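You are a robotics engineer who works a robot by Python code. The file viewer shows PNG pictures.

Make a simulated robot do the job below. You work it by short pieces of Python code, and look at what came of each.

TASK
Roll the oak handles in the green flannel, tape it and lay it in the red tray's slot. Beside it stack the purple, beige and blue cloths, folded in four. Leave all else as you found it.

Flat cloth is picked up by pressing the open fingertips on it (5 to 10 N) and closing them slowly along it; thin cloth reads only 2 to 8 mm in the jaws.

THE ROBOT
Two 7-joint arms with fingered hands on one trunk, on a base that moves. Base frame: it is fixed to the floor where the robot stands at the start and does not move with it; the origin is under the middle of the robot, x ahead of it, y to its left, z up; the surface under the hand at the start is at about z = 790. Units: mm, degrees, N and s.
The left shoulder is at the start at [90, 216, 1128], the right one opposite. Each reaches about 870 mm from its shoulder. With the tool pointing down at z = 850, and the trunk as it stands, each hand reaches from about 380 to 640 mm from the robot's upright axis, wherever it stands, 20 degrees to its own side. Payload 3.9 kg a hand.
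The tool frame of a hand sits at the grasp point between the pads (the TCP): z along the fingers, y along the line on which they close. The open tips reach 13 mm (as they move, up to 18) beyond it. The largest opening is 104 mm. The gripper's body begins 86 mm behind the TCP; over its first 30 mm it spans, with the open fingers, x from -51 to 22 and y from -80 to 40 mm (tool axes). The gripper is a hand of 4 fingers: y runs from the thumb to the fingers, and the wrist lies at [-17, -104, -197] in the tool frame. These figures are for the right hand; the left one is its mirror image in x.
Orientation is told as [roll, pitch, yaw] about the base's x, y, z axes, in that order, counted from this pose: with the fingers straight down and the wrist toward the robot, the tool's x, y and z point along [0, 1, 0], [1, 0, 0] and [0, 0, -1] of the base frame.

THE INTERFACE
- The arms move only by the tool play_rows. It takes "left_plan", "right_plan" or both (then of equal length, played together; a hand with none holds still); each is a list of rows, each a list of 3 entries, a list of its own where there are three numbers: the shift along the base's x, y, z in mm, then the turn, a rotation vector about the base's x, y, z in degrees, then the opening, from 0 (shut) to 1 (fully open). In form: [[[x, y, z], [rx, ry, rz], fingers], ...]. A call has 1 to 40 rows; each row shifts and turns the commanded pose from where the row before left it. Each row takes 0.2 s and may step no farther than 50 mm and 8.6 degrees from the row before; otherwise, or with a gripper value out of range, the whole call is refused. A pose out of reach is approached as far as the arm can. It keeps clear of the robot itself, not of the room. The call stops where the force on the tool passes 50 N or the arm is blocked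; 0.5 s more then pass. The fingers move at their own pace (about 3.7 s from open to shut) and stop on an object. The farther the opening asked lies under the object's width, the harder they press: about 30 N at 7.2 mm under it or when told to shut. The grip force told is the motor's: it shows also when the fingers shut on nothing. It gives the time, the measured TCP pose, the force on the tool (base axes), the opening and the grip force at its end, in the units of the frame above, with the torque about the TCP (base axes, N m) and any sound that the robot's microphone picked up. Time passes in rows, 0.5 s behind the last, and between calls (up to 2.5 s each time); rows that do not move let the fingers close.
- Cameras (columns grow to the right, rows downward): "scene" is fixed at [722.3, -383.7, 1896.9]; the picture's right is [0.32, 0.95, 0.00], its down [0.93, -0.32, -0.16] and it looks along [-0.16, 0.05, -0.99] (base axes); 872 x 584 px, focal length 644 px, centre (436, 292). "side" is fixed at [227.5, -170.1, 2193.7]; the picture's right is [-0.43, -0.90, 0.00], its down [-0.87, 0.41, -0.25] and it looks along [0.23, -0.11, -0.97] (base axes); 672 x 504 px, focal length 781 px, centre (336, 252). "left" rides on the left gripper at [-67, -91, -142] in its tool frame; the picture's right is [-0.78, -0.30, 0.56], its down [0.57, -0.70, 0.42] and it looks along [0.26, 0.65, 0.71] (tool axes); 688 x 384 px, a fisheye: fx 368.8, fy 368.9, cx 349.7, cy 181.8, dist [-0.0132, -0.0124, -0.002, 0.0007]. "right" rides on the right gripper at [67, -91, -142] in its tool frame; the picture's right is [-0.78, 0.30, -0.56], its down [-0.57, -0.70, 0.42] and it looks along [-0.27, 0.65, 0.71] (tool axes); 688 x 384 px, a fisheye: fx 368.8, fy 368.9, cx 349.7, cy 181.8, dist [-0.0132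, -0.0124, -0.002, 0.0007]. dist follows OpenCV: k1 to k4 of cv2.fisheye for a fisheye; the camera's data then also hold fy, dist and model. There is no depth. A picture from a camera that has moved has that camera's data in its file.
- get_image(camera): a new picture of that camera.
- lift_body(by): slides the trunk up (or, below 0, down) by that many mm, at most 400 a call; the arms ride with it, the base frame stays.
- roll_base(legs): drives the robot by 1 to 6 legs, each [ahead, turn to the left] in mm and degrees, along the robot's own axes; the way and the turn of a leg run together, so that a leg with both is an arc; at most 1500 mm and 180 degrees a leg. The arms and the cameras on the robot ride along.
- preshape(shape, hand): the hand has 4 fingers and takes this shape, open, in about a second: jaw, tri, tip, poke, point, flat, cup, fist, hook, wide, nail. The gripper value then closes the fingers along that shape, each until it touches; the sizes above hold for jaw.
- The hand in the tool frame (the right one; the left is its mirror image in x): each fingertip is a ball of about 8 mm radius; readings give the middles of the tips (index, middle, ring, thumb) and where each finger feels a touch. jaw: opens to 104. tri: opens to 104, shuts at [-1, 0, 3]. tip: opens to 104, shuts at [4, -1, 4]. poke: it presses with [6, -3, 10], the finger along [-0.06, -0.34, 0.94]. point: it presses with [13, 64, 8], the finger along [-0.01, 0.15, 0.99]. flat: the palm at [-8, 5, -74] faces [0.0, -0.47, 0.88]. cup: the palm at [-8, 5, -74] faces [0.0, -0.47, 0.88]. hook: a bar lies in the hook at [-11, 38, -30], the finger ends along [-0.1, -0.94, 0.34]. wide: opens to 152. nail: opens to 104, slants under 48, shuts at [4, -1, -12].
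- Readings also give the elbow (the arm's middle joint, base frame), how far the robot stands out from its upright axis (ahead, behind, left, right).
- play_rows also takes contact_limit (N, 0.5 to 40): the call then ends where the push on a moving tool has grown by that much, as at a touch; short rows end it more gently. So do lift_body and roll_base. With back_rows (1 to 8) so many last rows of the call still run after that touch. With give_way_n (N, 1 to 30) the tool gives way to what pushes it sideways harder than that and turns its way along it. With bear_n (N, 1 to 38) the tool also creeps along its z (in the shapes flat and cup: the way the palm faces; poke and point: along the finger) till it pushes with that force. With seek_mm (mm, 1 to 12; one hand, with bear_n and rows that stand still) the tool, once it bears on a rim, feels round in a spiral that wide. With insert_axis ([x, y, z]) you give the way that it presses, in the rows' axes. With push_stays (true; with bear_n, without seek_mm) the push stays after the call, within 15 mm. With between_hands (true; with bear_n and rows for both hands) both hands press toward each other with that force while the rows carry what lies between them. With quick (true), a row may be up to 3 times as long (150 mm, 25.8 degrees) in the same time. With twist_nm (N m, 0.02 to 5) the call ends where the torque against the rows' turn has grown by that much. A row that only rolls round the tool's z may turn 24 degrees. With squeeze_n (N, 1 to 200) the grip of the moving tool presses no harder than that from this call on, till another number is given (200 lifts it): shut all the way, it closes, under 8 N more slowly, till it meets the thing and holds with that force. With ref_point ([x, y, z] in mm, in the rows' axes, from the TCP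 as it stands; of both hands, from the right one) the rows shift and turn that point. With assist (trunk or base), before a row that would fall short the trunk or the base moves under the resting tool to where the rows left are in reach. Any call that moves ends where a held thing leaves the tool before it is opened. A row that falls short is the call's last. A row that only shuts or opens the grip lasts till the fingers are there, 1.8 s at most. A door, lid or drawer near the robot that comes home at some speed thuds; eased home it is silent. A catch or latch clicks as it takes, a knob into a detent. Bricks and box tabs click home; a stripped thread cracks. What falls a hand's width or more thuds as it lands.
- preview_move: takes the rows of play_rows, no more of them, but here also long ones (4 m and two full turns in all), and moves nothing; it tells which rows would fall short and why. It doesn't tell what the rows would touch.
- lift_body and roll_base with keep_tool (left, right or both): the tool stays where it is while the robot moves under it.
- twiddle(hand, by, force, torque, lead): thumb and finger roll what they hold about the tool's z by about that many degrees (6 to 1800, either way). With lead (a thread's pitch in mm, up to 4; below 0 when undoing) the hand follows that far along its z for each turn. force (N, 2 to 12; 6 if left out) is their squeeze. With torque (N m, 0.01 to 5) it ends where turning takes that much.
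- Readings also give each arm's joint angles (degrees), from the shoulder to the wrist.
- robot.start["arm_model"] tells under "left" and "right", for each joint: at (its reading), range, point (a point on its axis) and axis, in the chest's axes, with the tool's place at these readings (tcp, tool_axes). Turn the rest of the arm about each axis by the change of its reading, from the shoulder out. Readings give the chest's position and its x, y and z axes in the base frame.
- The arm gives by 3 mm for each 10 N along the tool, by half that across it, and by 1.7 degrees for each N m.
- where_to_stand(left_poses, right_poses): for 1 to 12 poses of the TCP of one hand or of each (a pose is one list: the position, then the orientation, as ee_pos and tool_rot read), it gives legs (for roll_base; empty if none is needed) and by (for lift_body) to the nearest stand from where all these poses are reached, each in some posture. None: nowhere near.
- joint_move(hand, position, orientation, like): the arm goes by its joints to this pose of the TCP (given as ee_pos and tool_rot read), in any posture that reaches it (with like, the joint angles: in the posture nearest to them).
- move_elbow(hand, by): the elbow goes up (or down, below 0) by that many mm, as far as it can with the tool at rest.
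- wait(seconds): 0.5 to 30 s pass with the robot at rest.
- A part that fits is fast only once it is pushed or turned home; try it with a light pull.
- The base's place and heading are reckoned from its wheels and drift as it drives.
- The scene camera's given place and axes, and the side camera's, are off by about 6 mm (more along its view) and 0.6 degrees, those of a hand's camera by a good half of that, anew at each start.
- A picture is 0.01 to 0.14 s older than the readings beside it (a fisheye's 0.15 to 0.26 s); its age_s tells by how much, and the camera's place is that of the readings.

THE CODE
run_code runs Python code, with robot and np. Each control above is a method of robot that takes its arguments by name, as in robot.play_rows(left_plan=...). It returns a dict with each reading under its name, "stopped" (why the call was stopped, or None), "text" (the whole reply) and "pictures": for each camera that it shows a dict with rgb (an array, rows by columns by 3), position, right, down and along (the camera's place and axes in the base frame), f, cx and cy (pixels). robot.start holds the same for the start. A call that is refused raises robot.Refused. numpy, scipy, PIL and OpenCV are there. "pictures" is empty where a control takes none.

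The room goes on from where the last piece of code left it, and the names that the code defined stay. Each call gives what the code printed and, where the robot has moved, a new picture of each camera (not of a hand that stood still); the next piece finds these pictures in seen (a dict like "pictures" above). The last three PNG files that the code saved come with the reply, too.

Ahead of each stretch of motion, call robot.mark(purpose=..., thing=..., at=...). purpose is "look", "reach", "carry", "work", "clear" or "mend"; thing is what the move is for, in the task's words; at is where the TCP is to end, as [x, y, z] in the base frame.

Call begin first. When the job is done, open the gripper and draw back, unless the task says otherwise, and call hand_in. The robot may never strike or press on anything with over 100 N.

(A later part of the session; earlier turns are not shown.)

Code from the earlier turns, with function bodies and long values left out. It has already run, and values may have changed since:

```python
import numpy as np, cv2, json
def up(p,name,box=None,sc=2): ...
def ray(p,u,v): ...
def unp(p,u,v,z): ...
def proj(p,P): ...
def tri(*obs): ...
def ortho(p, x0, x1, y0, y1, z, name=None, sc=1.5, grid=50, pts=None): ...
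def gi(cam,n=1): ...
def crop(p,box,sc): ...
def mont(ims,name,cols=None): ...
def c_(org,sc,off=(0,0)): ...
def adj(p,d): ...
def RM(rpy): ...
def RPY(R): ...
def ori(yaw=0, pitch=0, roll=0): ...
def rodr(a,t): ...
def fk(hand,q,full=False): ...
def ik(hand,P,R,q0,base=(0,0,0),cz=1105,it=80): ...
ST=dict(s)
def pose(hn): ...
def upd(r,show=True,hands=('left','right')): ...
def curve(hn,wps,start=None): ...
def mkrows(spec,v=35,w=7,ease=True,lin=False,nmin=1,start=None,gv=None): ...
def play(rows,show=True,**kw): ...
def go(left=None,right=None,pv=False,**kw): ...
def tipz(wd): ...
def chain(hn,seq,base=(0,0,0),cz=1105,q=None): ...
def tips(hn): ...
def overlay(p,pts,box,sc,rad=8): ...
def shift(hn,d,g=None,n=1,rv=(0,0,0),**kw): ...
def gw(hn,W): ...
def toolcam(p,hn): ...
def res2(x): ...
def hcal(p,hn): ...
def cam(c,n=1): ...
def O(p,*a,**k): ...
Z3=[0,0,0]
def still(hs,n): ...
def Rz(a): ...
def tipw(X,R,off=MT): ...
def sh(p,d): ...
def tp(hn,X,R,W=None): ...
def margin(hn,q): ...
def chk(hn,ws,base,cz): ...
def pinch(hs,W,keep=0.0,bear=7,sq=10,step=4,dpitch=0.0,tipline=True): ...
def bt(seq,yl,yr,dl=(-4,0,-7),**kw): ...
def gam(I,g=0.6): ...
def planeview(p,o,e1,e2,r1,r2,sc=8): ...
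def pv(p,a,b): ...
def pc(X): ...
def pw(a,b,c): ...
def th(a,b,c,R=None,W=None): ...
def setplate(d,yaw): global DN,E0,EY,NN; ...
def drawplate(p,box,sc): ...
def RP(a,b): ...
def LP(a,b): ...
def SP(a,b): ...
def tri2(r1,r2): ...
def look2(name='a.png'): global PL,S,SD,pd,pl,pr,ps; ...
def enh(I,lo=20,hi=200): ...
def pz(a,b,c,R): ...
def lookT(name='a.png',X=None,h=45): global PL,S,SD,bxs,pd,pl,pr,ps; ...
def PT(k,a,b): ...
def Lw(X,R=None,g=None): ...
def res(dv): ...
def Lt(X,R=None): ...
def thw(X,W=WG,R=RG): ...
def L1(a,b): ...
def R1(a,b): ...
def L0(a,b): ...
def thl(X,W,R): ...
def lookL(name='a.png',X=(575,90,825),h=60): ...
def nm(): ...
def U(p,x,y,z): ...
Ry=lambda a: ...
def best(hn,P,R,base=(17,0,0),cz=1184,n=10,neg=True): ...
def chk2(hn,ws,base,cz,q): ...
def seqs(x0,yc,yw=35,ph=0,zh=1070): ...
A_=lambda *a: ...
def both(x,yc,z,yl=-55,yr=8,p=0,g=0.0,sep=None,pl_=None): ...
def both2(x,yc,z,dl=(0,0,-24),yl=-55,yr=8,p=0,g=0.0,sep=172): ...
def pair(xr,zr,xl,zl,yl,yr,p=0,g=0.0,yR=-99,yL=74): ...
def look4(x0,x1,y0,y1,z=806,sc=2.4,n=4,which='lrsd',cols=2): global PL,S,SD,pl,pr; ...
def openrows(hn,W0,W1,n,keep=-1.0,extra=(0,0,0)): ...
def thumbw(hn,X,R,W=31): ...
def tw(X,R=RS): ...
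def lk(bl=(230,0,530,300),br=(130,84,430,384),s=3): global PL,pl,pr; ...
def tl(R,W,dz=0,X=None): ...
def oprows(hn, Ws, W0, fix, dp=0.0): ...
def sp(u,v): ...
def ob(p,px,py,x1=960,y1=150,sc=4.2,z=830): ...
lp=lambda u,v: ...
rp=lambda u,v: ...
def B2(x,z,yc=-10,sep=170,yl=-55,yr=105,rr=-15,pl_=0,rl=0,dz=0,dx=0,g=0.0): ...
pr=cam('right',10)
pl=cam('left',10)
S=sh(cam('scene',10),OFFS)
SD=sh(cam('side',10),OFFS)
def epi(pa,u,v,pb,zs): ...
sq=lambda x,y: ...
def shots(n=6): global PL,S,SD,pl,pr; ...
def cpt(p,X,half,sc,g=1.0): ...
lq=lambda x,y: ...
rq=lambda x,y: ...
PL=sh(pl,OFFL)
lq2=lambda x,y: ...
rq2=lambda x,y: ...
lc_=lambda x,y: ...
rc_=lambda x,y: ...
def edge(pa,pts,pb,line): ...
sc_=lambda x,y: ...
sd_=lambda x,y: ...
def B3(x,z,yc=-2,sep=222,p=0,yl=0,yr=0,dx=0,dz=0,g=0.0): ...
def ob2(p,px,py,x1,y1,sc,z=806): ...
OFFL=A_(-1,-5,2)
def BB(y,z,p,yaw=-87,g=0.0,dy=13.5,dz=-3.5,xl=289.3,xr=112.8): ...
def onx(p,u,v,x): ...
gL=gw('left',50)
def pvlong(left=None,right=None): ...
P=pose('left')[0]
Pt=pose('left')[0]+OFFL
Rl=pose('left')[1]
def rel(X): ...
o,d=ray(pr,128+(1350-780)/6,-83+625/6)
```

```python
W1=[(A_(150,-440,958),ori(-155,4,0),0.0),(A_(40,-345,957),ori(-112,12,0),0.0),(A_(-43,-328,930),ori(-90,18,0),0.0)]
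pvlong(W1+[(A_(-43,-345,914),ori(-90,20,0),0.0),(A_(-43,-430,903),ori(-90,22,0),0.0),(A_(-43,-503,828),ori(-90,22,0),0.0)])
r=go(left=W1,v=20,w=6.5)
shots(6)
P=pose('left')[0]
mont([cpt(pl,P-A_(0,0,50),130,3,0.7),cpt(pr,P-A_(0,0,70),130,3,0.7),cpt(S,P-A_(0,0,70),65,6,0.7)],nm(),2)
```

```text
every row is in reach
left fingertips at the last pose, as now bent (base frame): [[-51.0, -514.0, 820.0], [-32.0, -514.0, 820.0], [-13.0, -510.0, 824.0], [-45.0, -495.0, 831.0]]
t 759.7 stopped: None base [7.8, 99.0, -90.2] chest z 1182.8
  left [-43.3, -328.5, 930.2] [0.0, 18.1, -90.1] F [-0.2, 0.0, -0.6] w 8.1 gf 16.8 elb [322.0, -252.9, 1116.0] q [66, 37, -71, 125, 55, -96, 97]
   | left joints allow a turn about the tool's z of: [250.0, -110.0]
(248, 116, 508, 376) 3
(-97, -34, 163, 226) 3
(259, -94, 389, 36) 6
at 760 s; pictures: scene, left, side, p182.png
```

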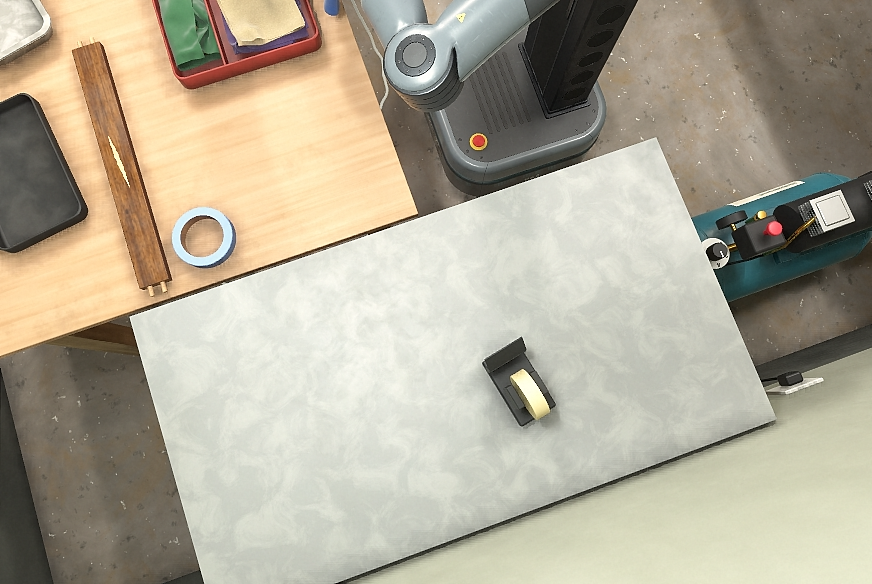

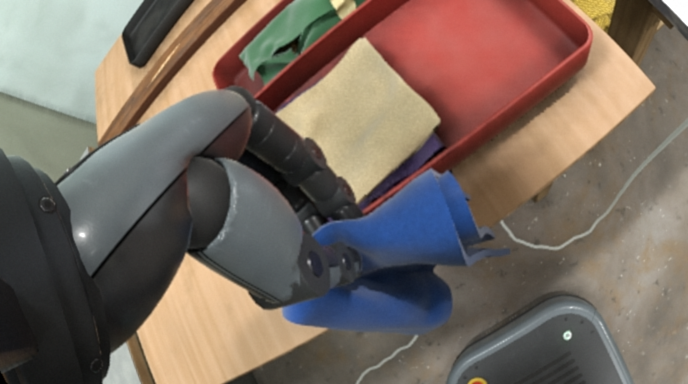

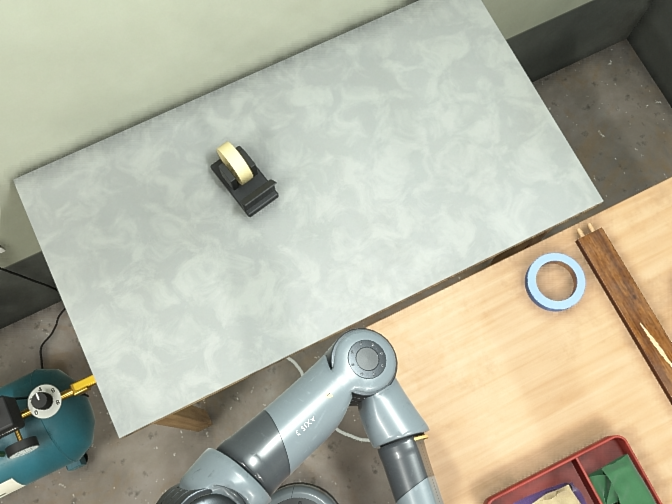

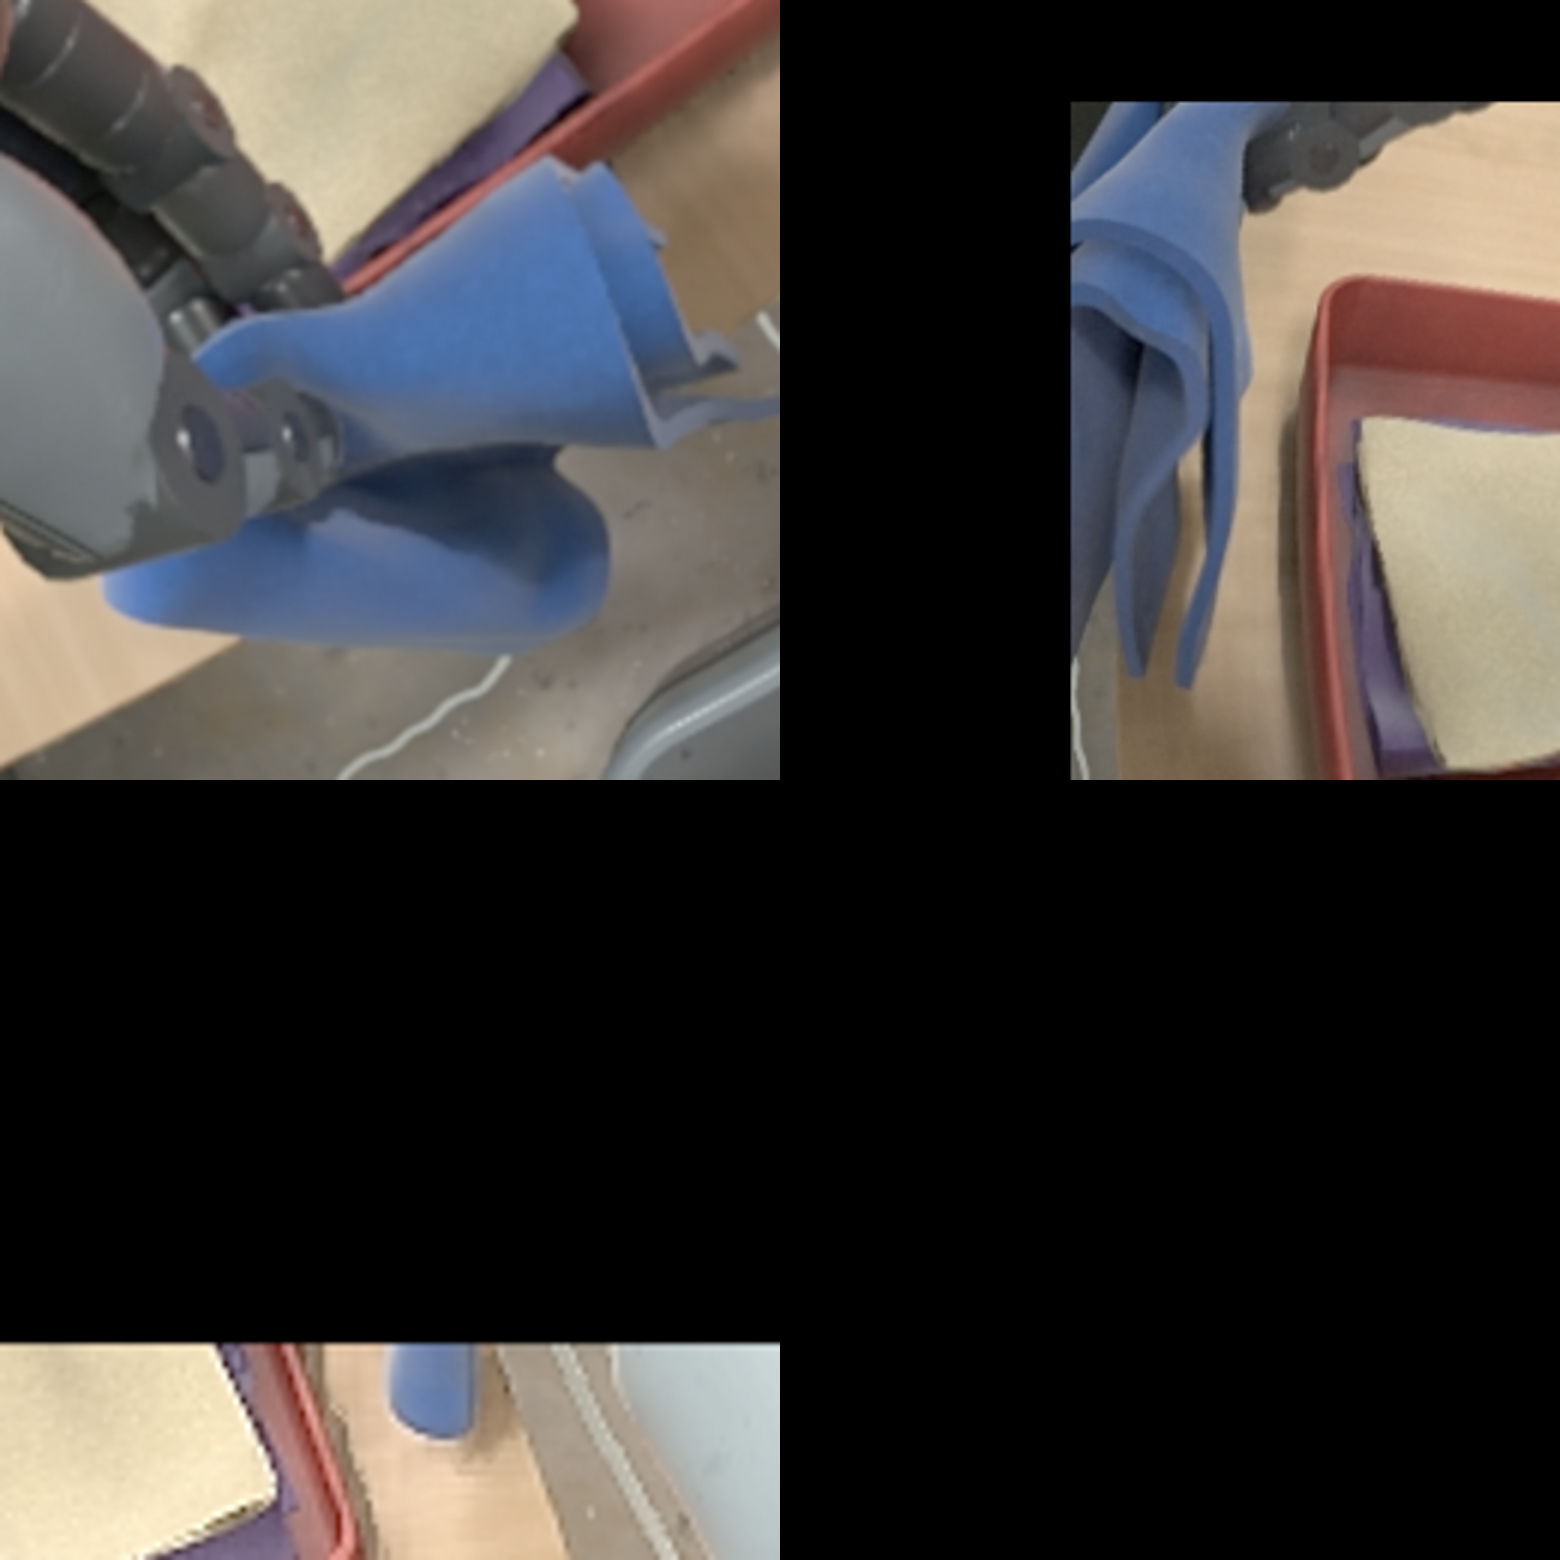

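```python
print(tri((pr,37.5,195),(PL,468.5,196)))
print(tri((pr,22.5,191),(PL,493.5,236.5)))
mont([O(PL,-160,80,-600,-300,821,sc=3,grid=25),O(PL,-160,80,-600,-300,807,sc=3,grid=25)],nm(),2)
```

```text
(array([-105.3, -336.9,  832.1]), [0.9, 0.9])
(array([-102.1, -314.1,  828. ]), [10.3, 10.3])
at 760 s; pictures: p183.png
```

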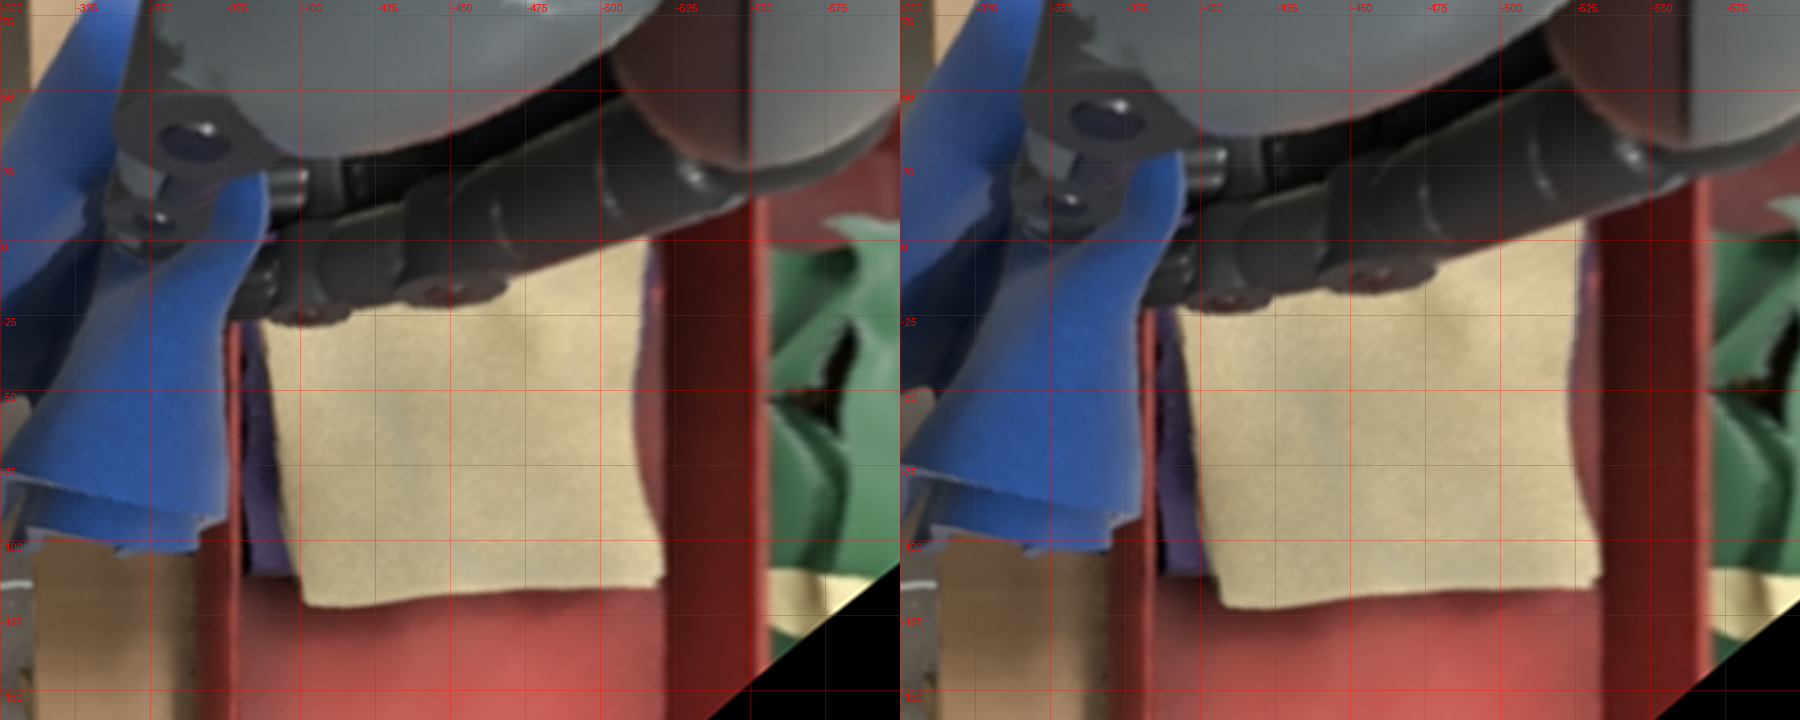

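```python
W2=[(A_(-43,-342,909),ori(-90,19,0),0.0),(A_(-43,-375,903),ori(-90,22,0),0.0),(A_(-43,-412,896),ori(-90,25,0),0.0),(A_(-43,-440,881),ori(-90,27,0),0.0)]
r=go(left=W2,v=11,w=5)
shots(6)
P=pose('left')[0]
mont([cpt(pl,P-A_(0,-30,40),130,3,0.7),cpt(pr,P-A_(0,-30,40),110,3.5,0.7),cpt(S,A_(0,-400,830),50,7.8,0.7),O(PL,-160,80,-560,-300,825,sc=3,grid=25)],nm(),2)
```

```text
t 763.7 stopped: None base [7.8, 99.0, -90.2] chest z 1183.1
  left [-43.0, -440.2, 880.9] [0.0, 26.8, -89.9] F [-0.1, 0.2, -0.3] w 5.5 gf 17.0 elb [281.0, -263.0, 1112.2] q [68, 29, -71, 93, 64, -86, 76]
   | left joints allow a turn about the tool's z of: [110.0, -80.0]
(264, 150, 524, 410) 3
(15, 11, 235, 231) 3.5
(246, -38, 346, 62) 7.8
at 764 s; pictures: scene, left, side, p184.png
```

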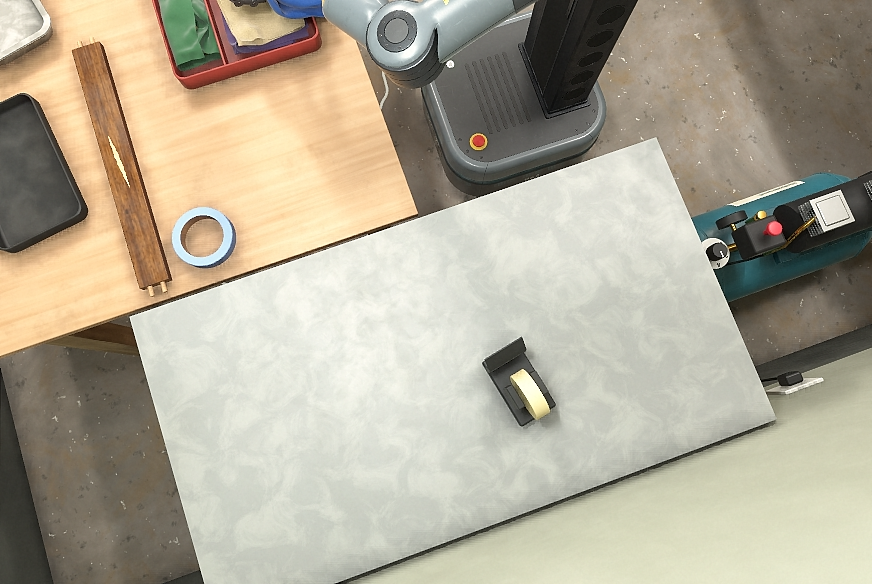

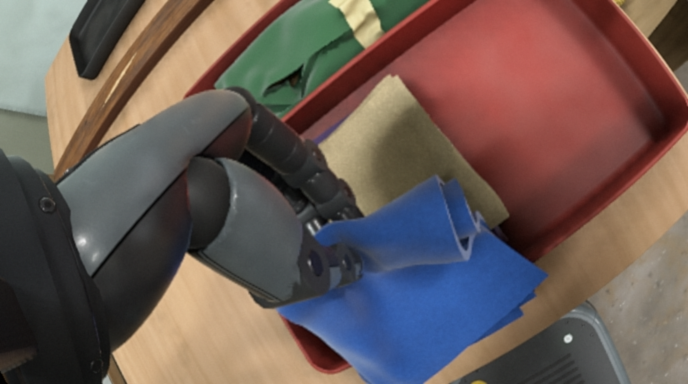

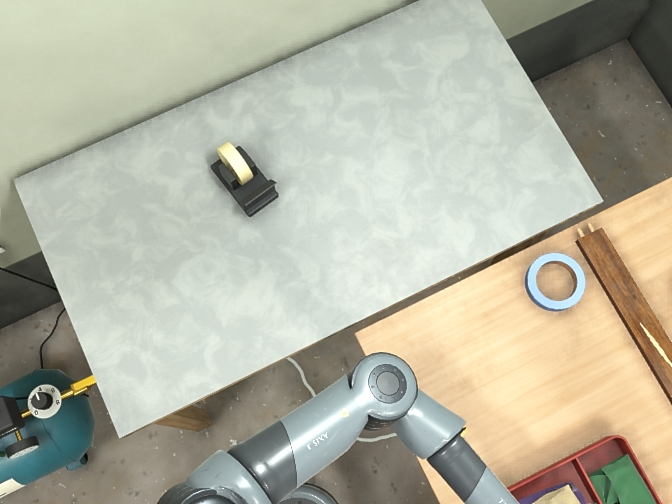

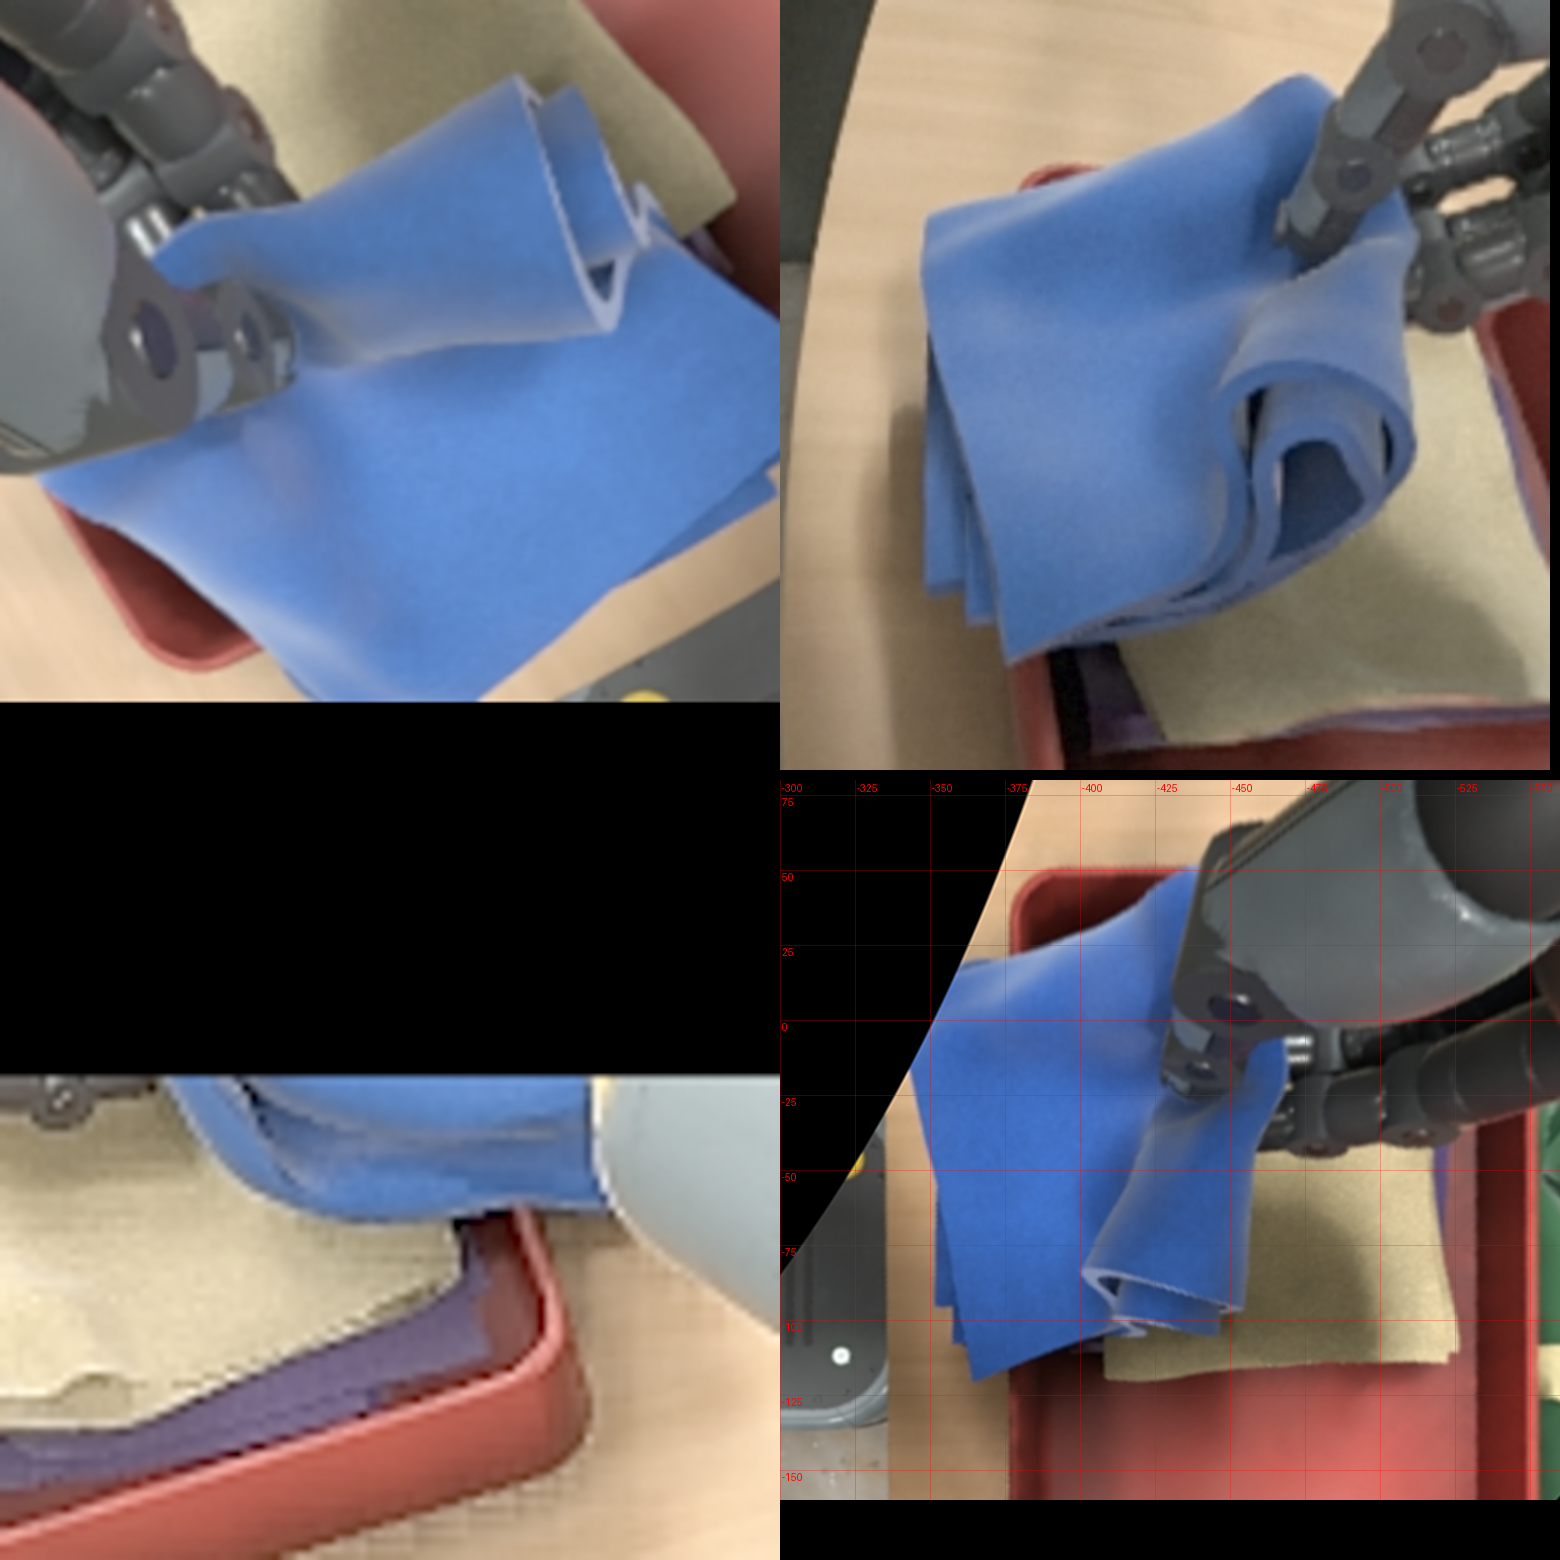

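```python
W3=[(A_(-43,-466,866),ori(-90,26,0),0.0),(A_(-43,-488,849),ori(-90,24,0),0.0),(A_(-43,-501,835),ori(-90,22,0),0.0)]
r=go(left=W3,v=9,w=5)
shots(6)
P=pose('left')[0]
mont([cpt(pl,P-A_(0,-30,20),150,2.6,0.7),cpt(pr,A_(-45,-470,820),110,3.5,0.7),cpt(S,A_(0,-450,820),50,7.8,0.7),O(PL,-160,80,-620,-360,820,sc=3,grid=25)],nm(),2)
```

```text
t 766.3 stopped: None base [7.8, 99.0, -90.2] chest z 1183.1
  left [-42.6, -500.6, 835.0] [-0.2, 22.6, -90.1] F [-0.1, 0.6, -0.2] w 5.3 gf 17.3 elb [250.0, -263.9, 1099.0] q [68, 22, -74, 76, 59, -76, 69]
   | left joints allow a turn about the tool's z of: [80.0, -50.0]
(234, 140, 534, 440) 2.6
(72, 33, 292, 253) 3.5
(221, -26, 321, 74) 7.8
at 766 s; pictures: scene, left, side, p185.png
```

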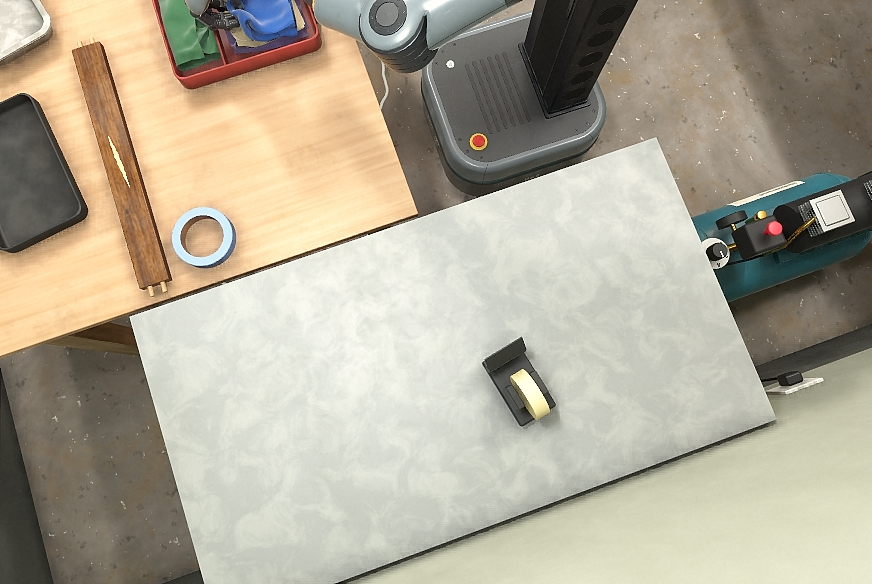

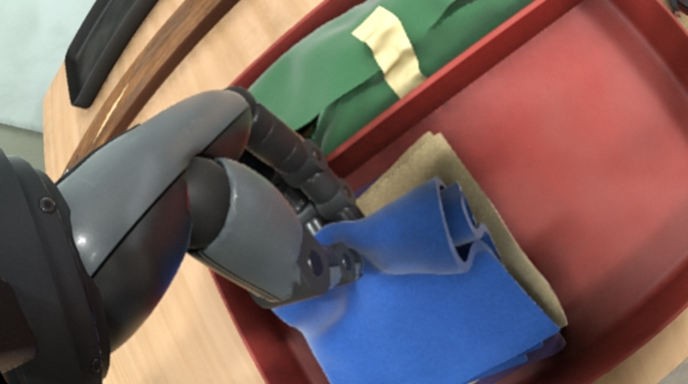

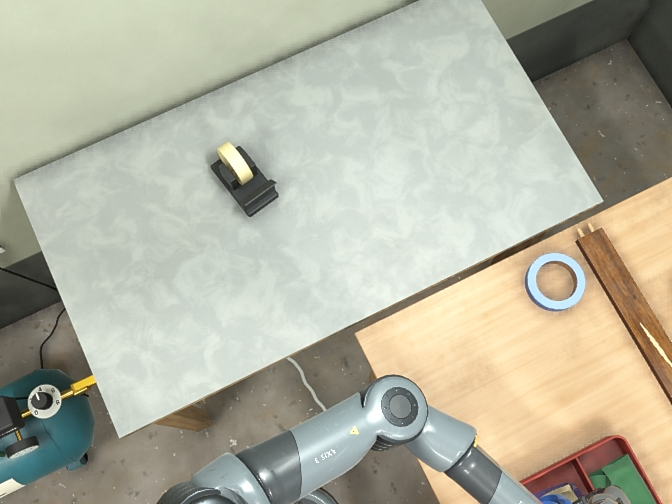

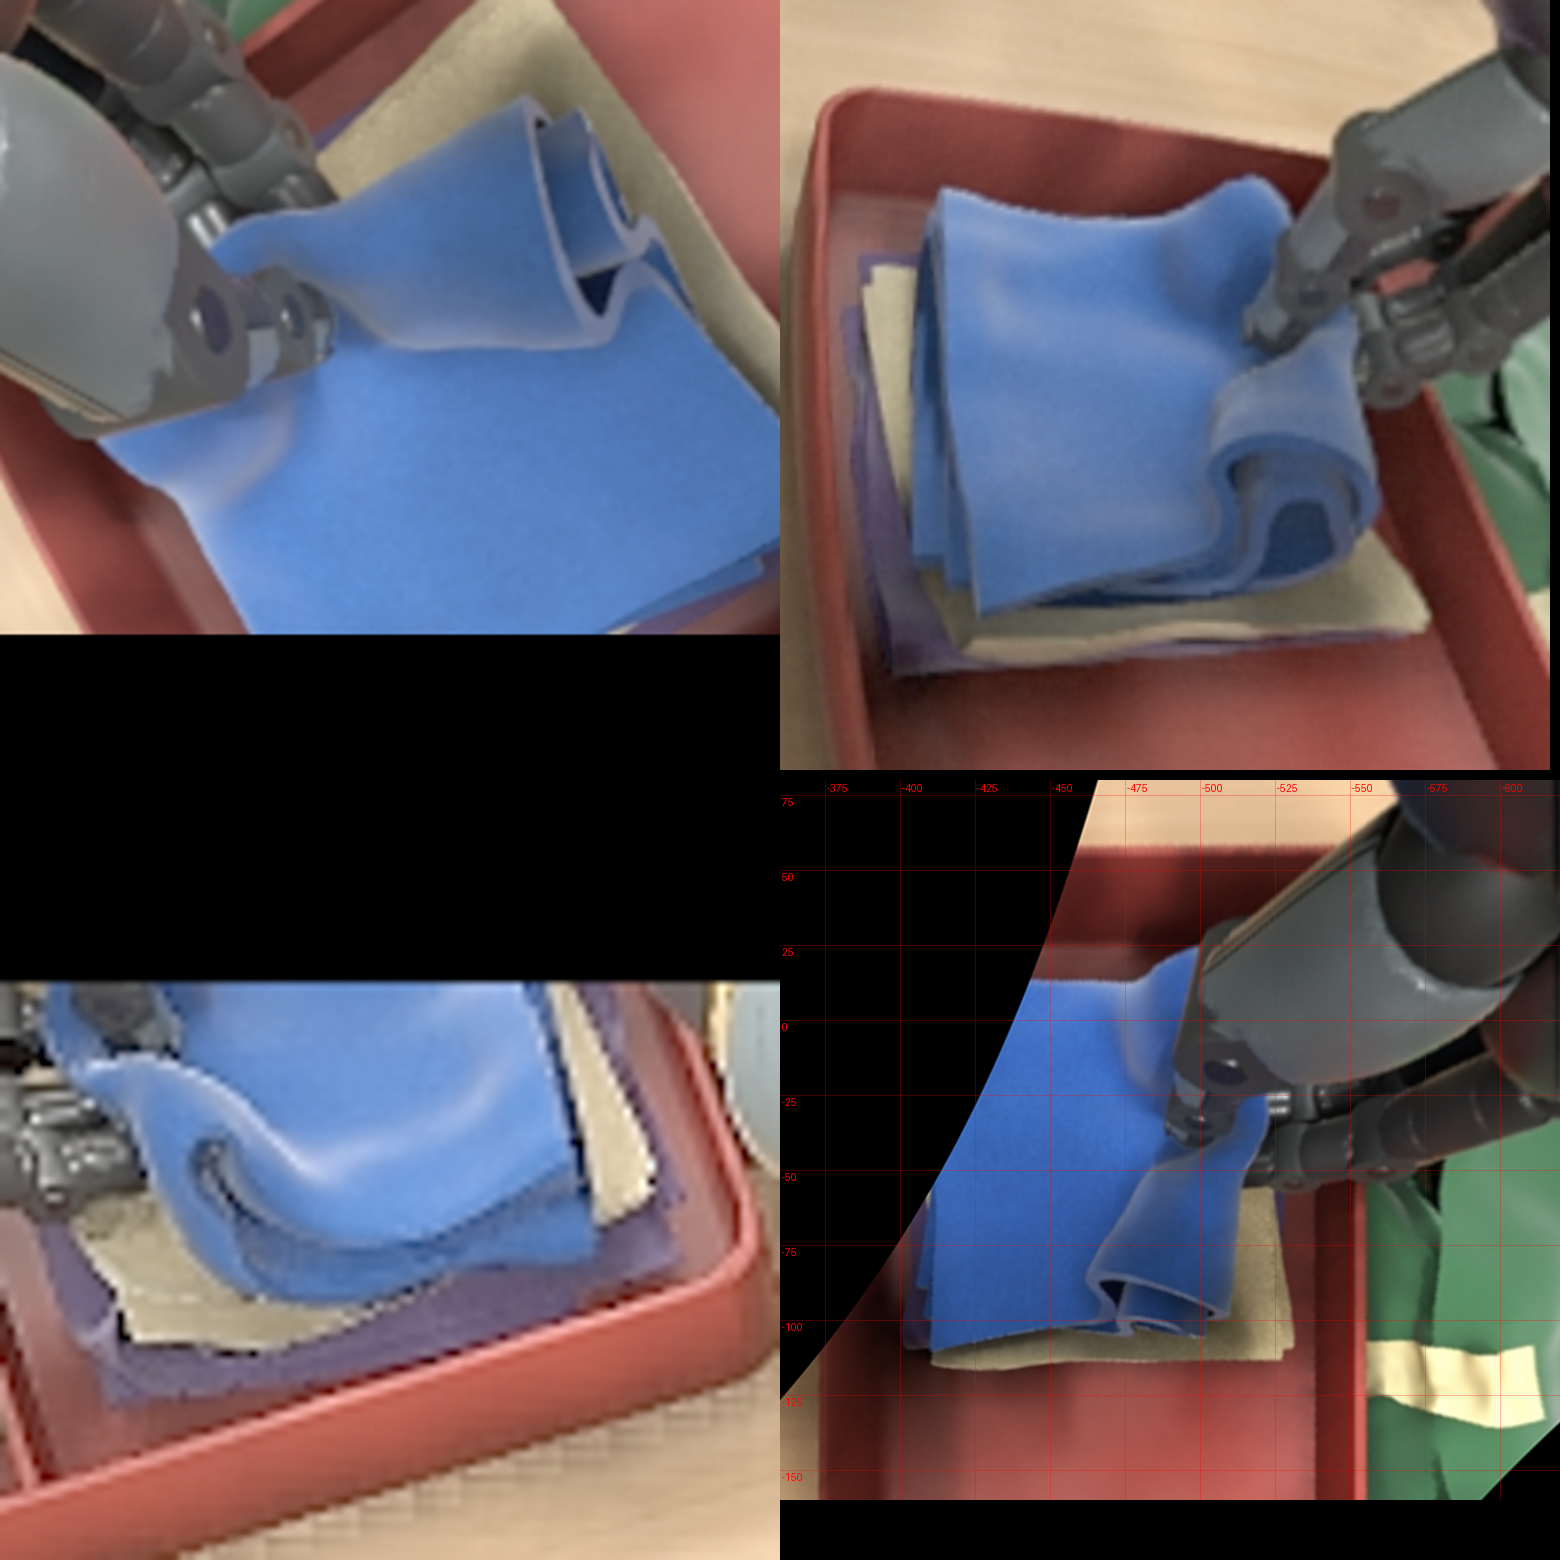

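```python
robot.mark(purpose="clear",thing="blue cloth",at=[-43,-525,895])
rr=openrows('left',5,27,5,keep=-1.0,extra=(0,-3,9))
for x in rr: x[1]=[-1.4,0,0]
g=gw('left',27)
rr+=[[[0,-6,3],[-1.5,0,0],g],[[0,-6,6],[-2,0,0],g],[[0,-3,11],[-2,0,0],g],[[0,1,15],[-2,0,0],g],[[0,5,14],[-1.5,0,0],g]]
r=play({'left_plan':rr})
shots(6)
mont([cpt(pl,A_(-45,-470,820),150,2.6,0.7),cpt(pr,A_(-45,-470,820),110,3.5,0.7),cpt(S,A_(0,-450,820),50,7.8,0.7),O(PL,-160,80,-620,-360,820,sc=3,grid=25)],nm(),2)
```

```text
t 768.8 stopped: None base [7.8, 99.0, -90.2] chest z 1183.1
  left [-42.6, -523.6, 893.2] [-0.3, 6.4, -89.8] F [0.0, 0.3, -0.6] w 25.5 gf 0.0 elb [279.1, -265.0, 1116.8] q [70, 29, -75, 89, 45, -76, 79]
   | left joints allow a turn about the tool's z of: [110.0, -70.0]
(289, 186, 589, 486) 2.6
(72, 33, 292, 253) 3.5
(221, -26, 321, 74) 7.8
at 769 s; pictures: scene, left, side, p186.png
```

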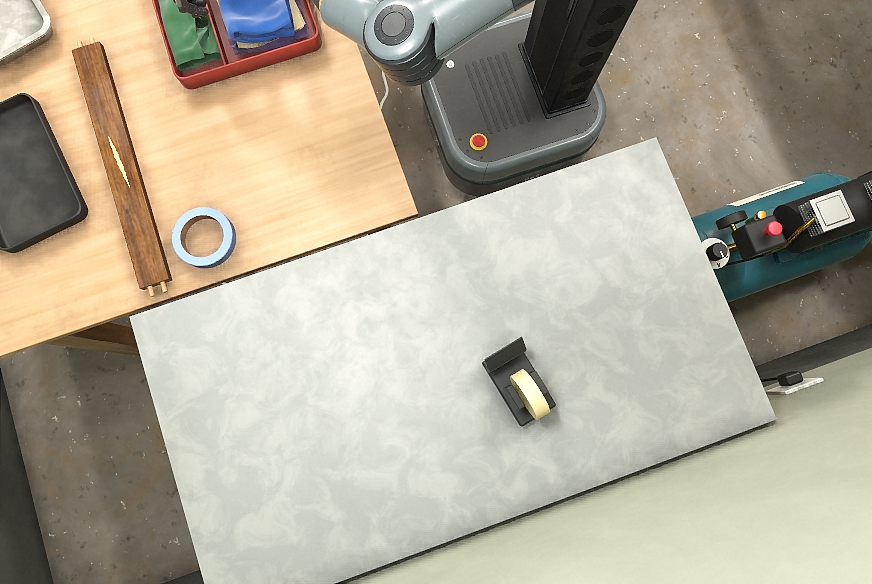

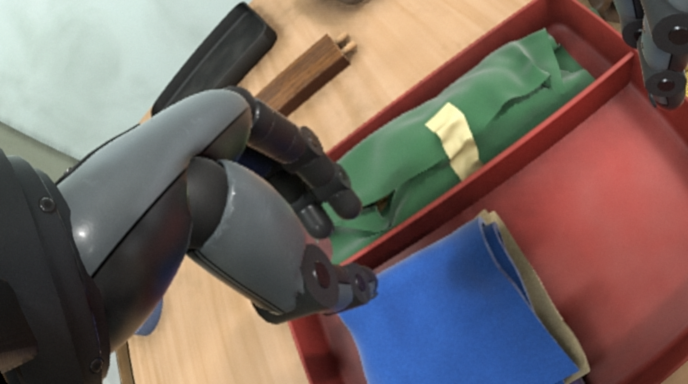

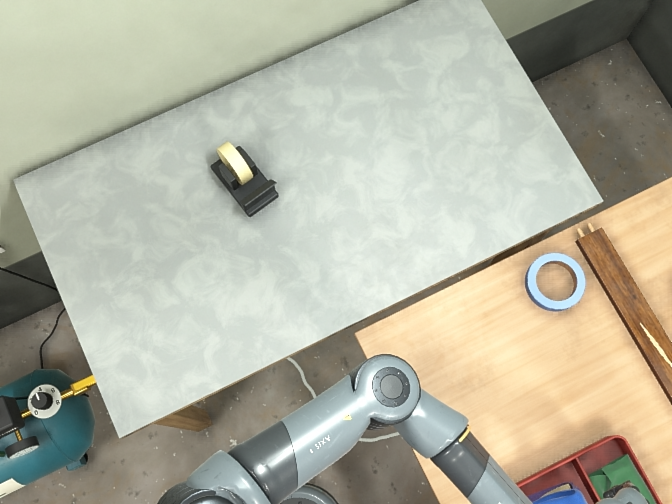

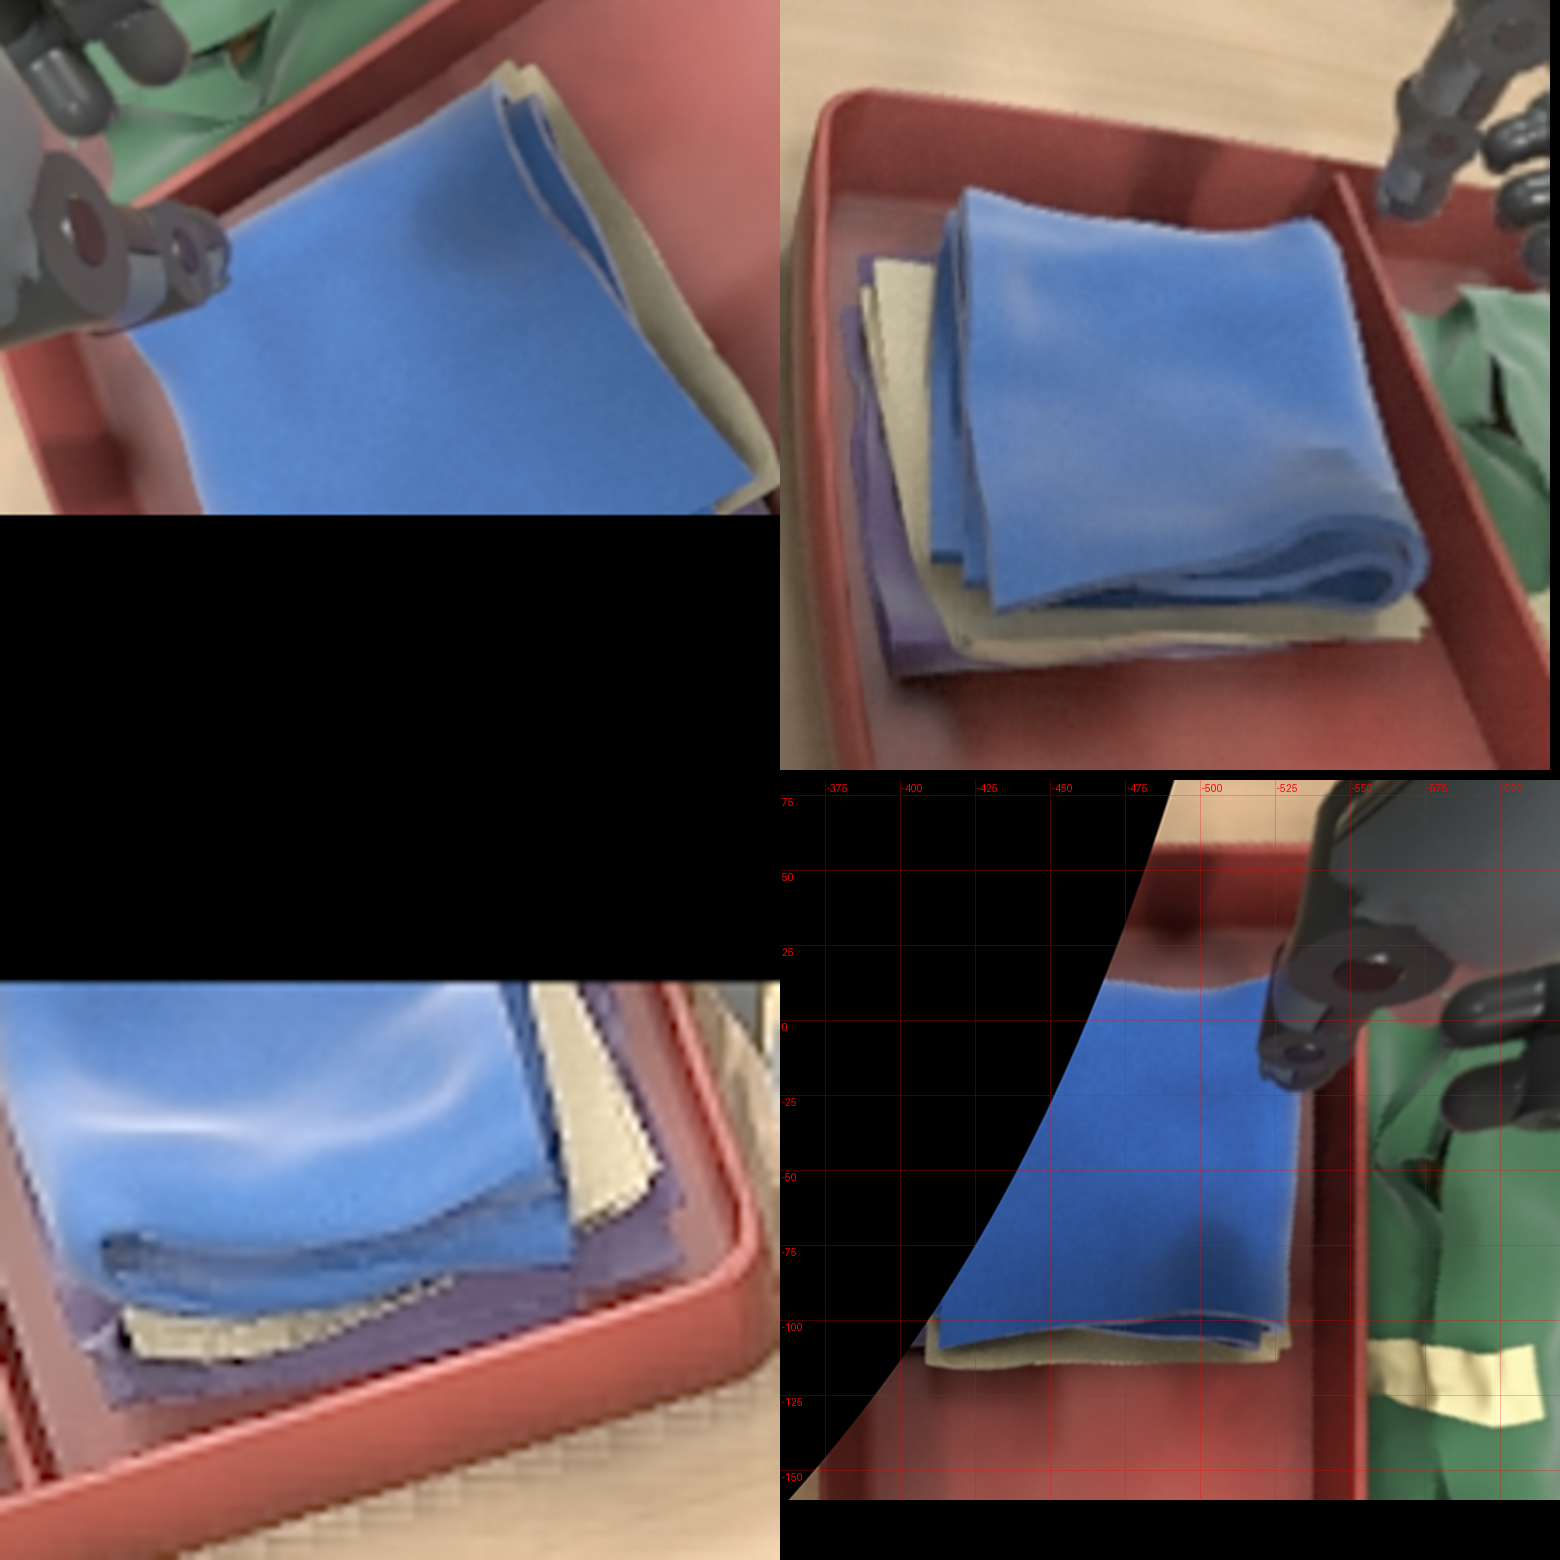

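```python
shots(10)
from PIL import Image
mont([O(PL,-300,70,-660,-520,822,sc=2.6,grid=25),O(pr,-300,70,-660,-520,822,sc=2.6,grid=25),O(S,-60,70,-660,-520,822,sc=4,grid=25)],nm(),3)
s0=robot.start['pictures']['scene']['rgb'];s1=S['rgb']
Image.fromarray(np.vstack([np.asarray(s0),np.asarray(s1).astype('uint8')])).save(nm())
mont([cpt(PL,A_(-130,-590,820),150,4,0.8)],nm(),1)
```

```text
(313, -24, 613, 276) 4
at 769 s; pictures: p187.png, p188.png, p189.png
```

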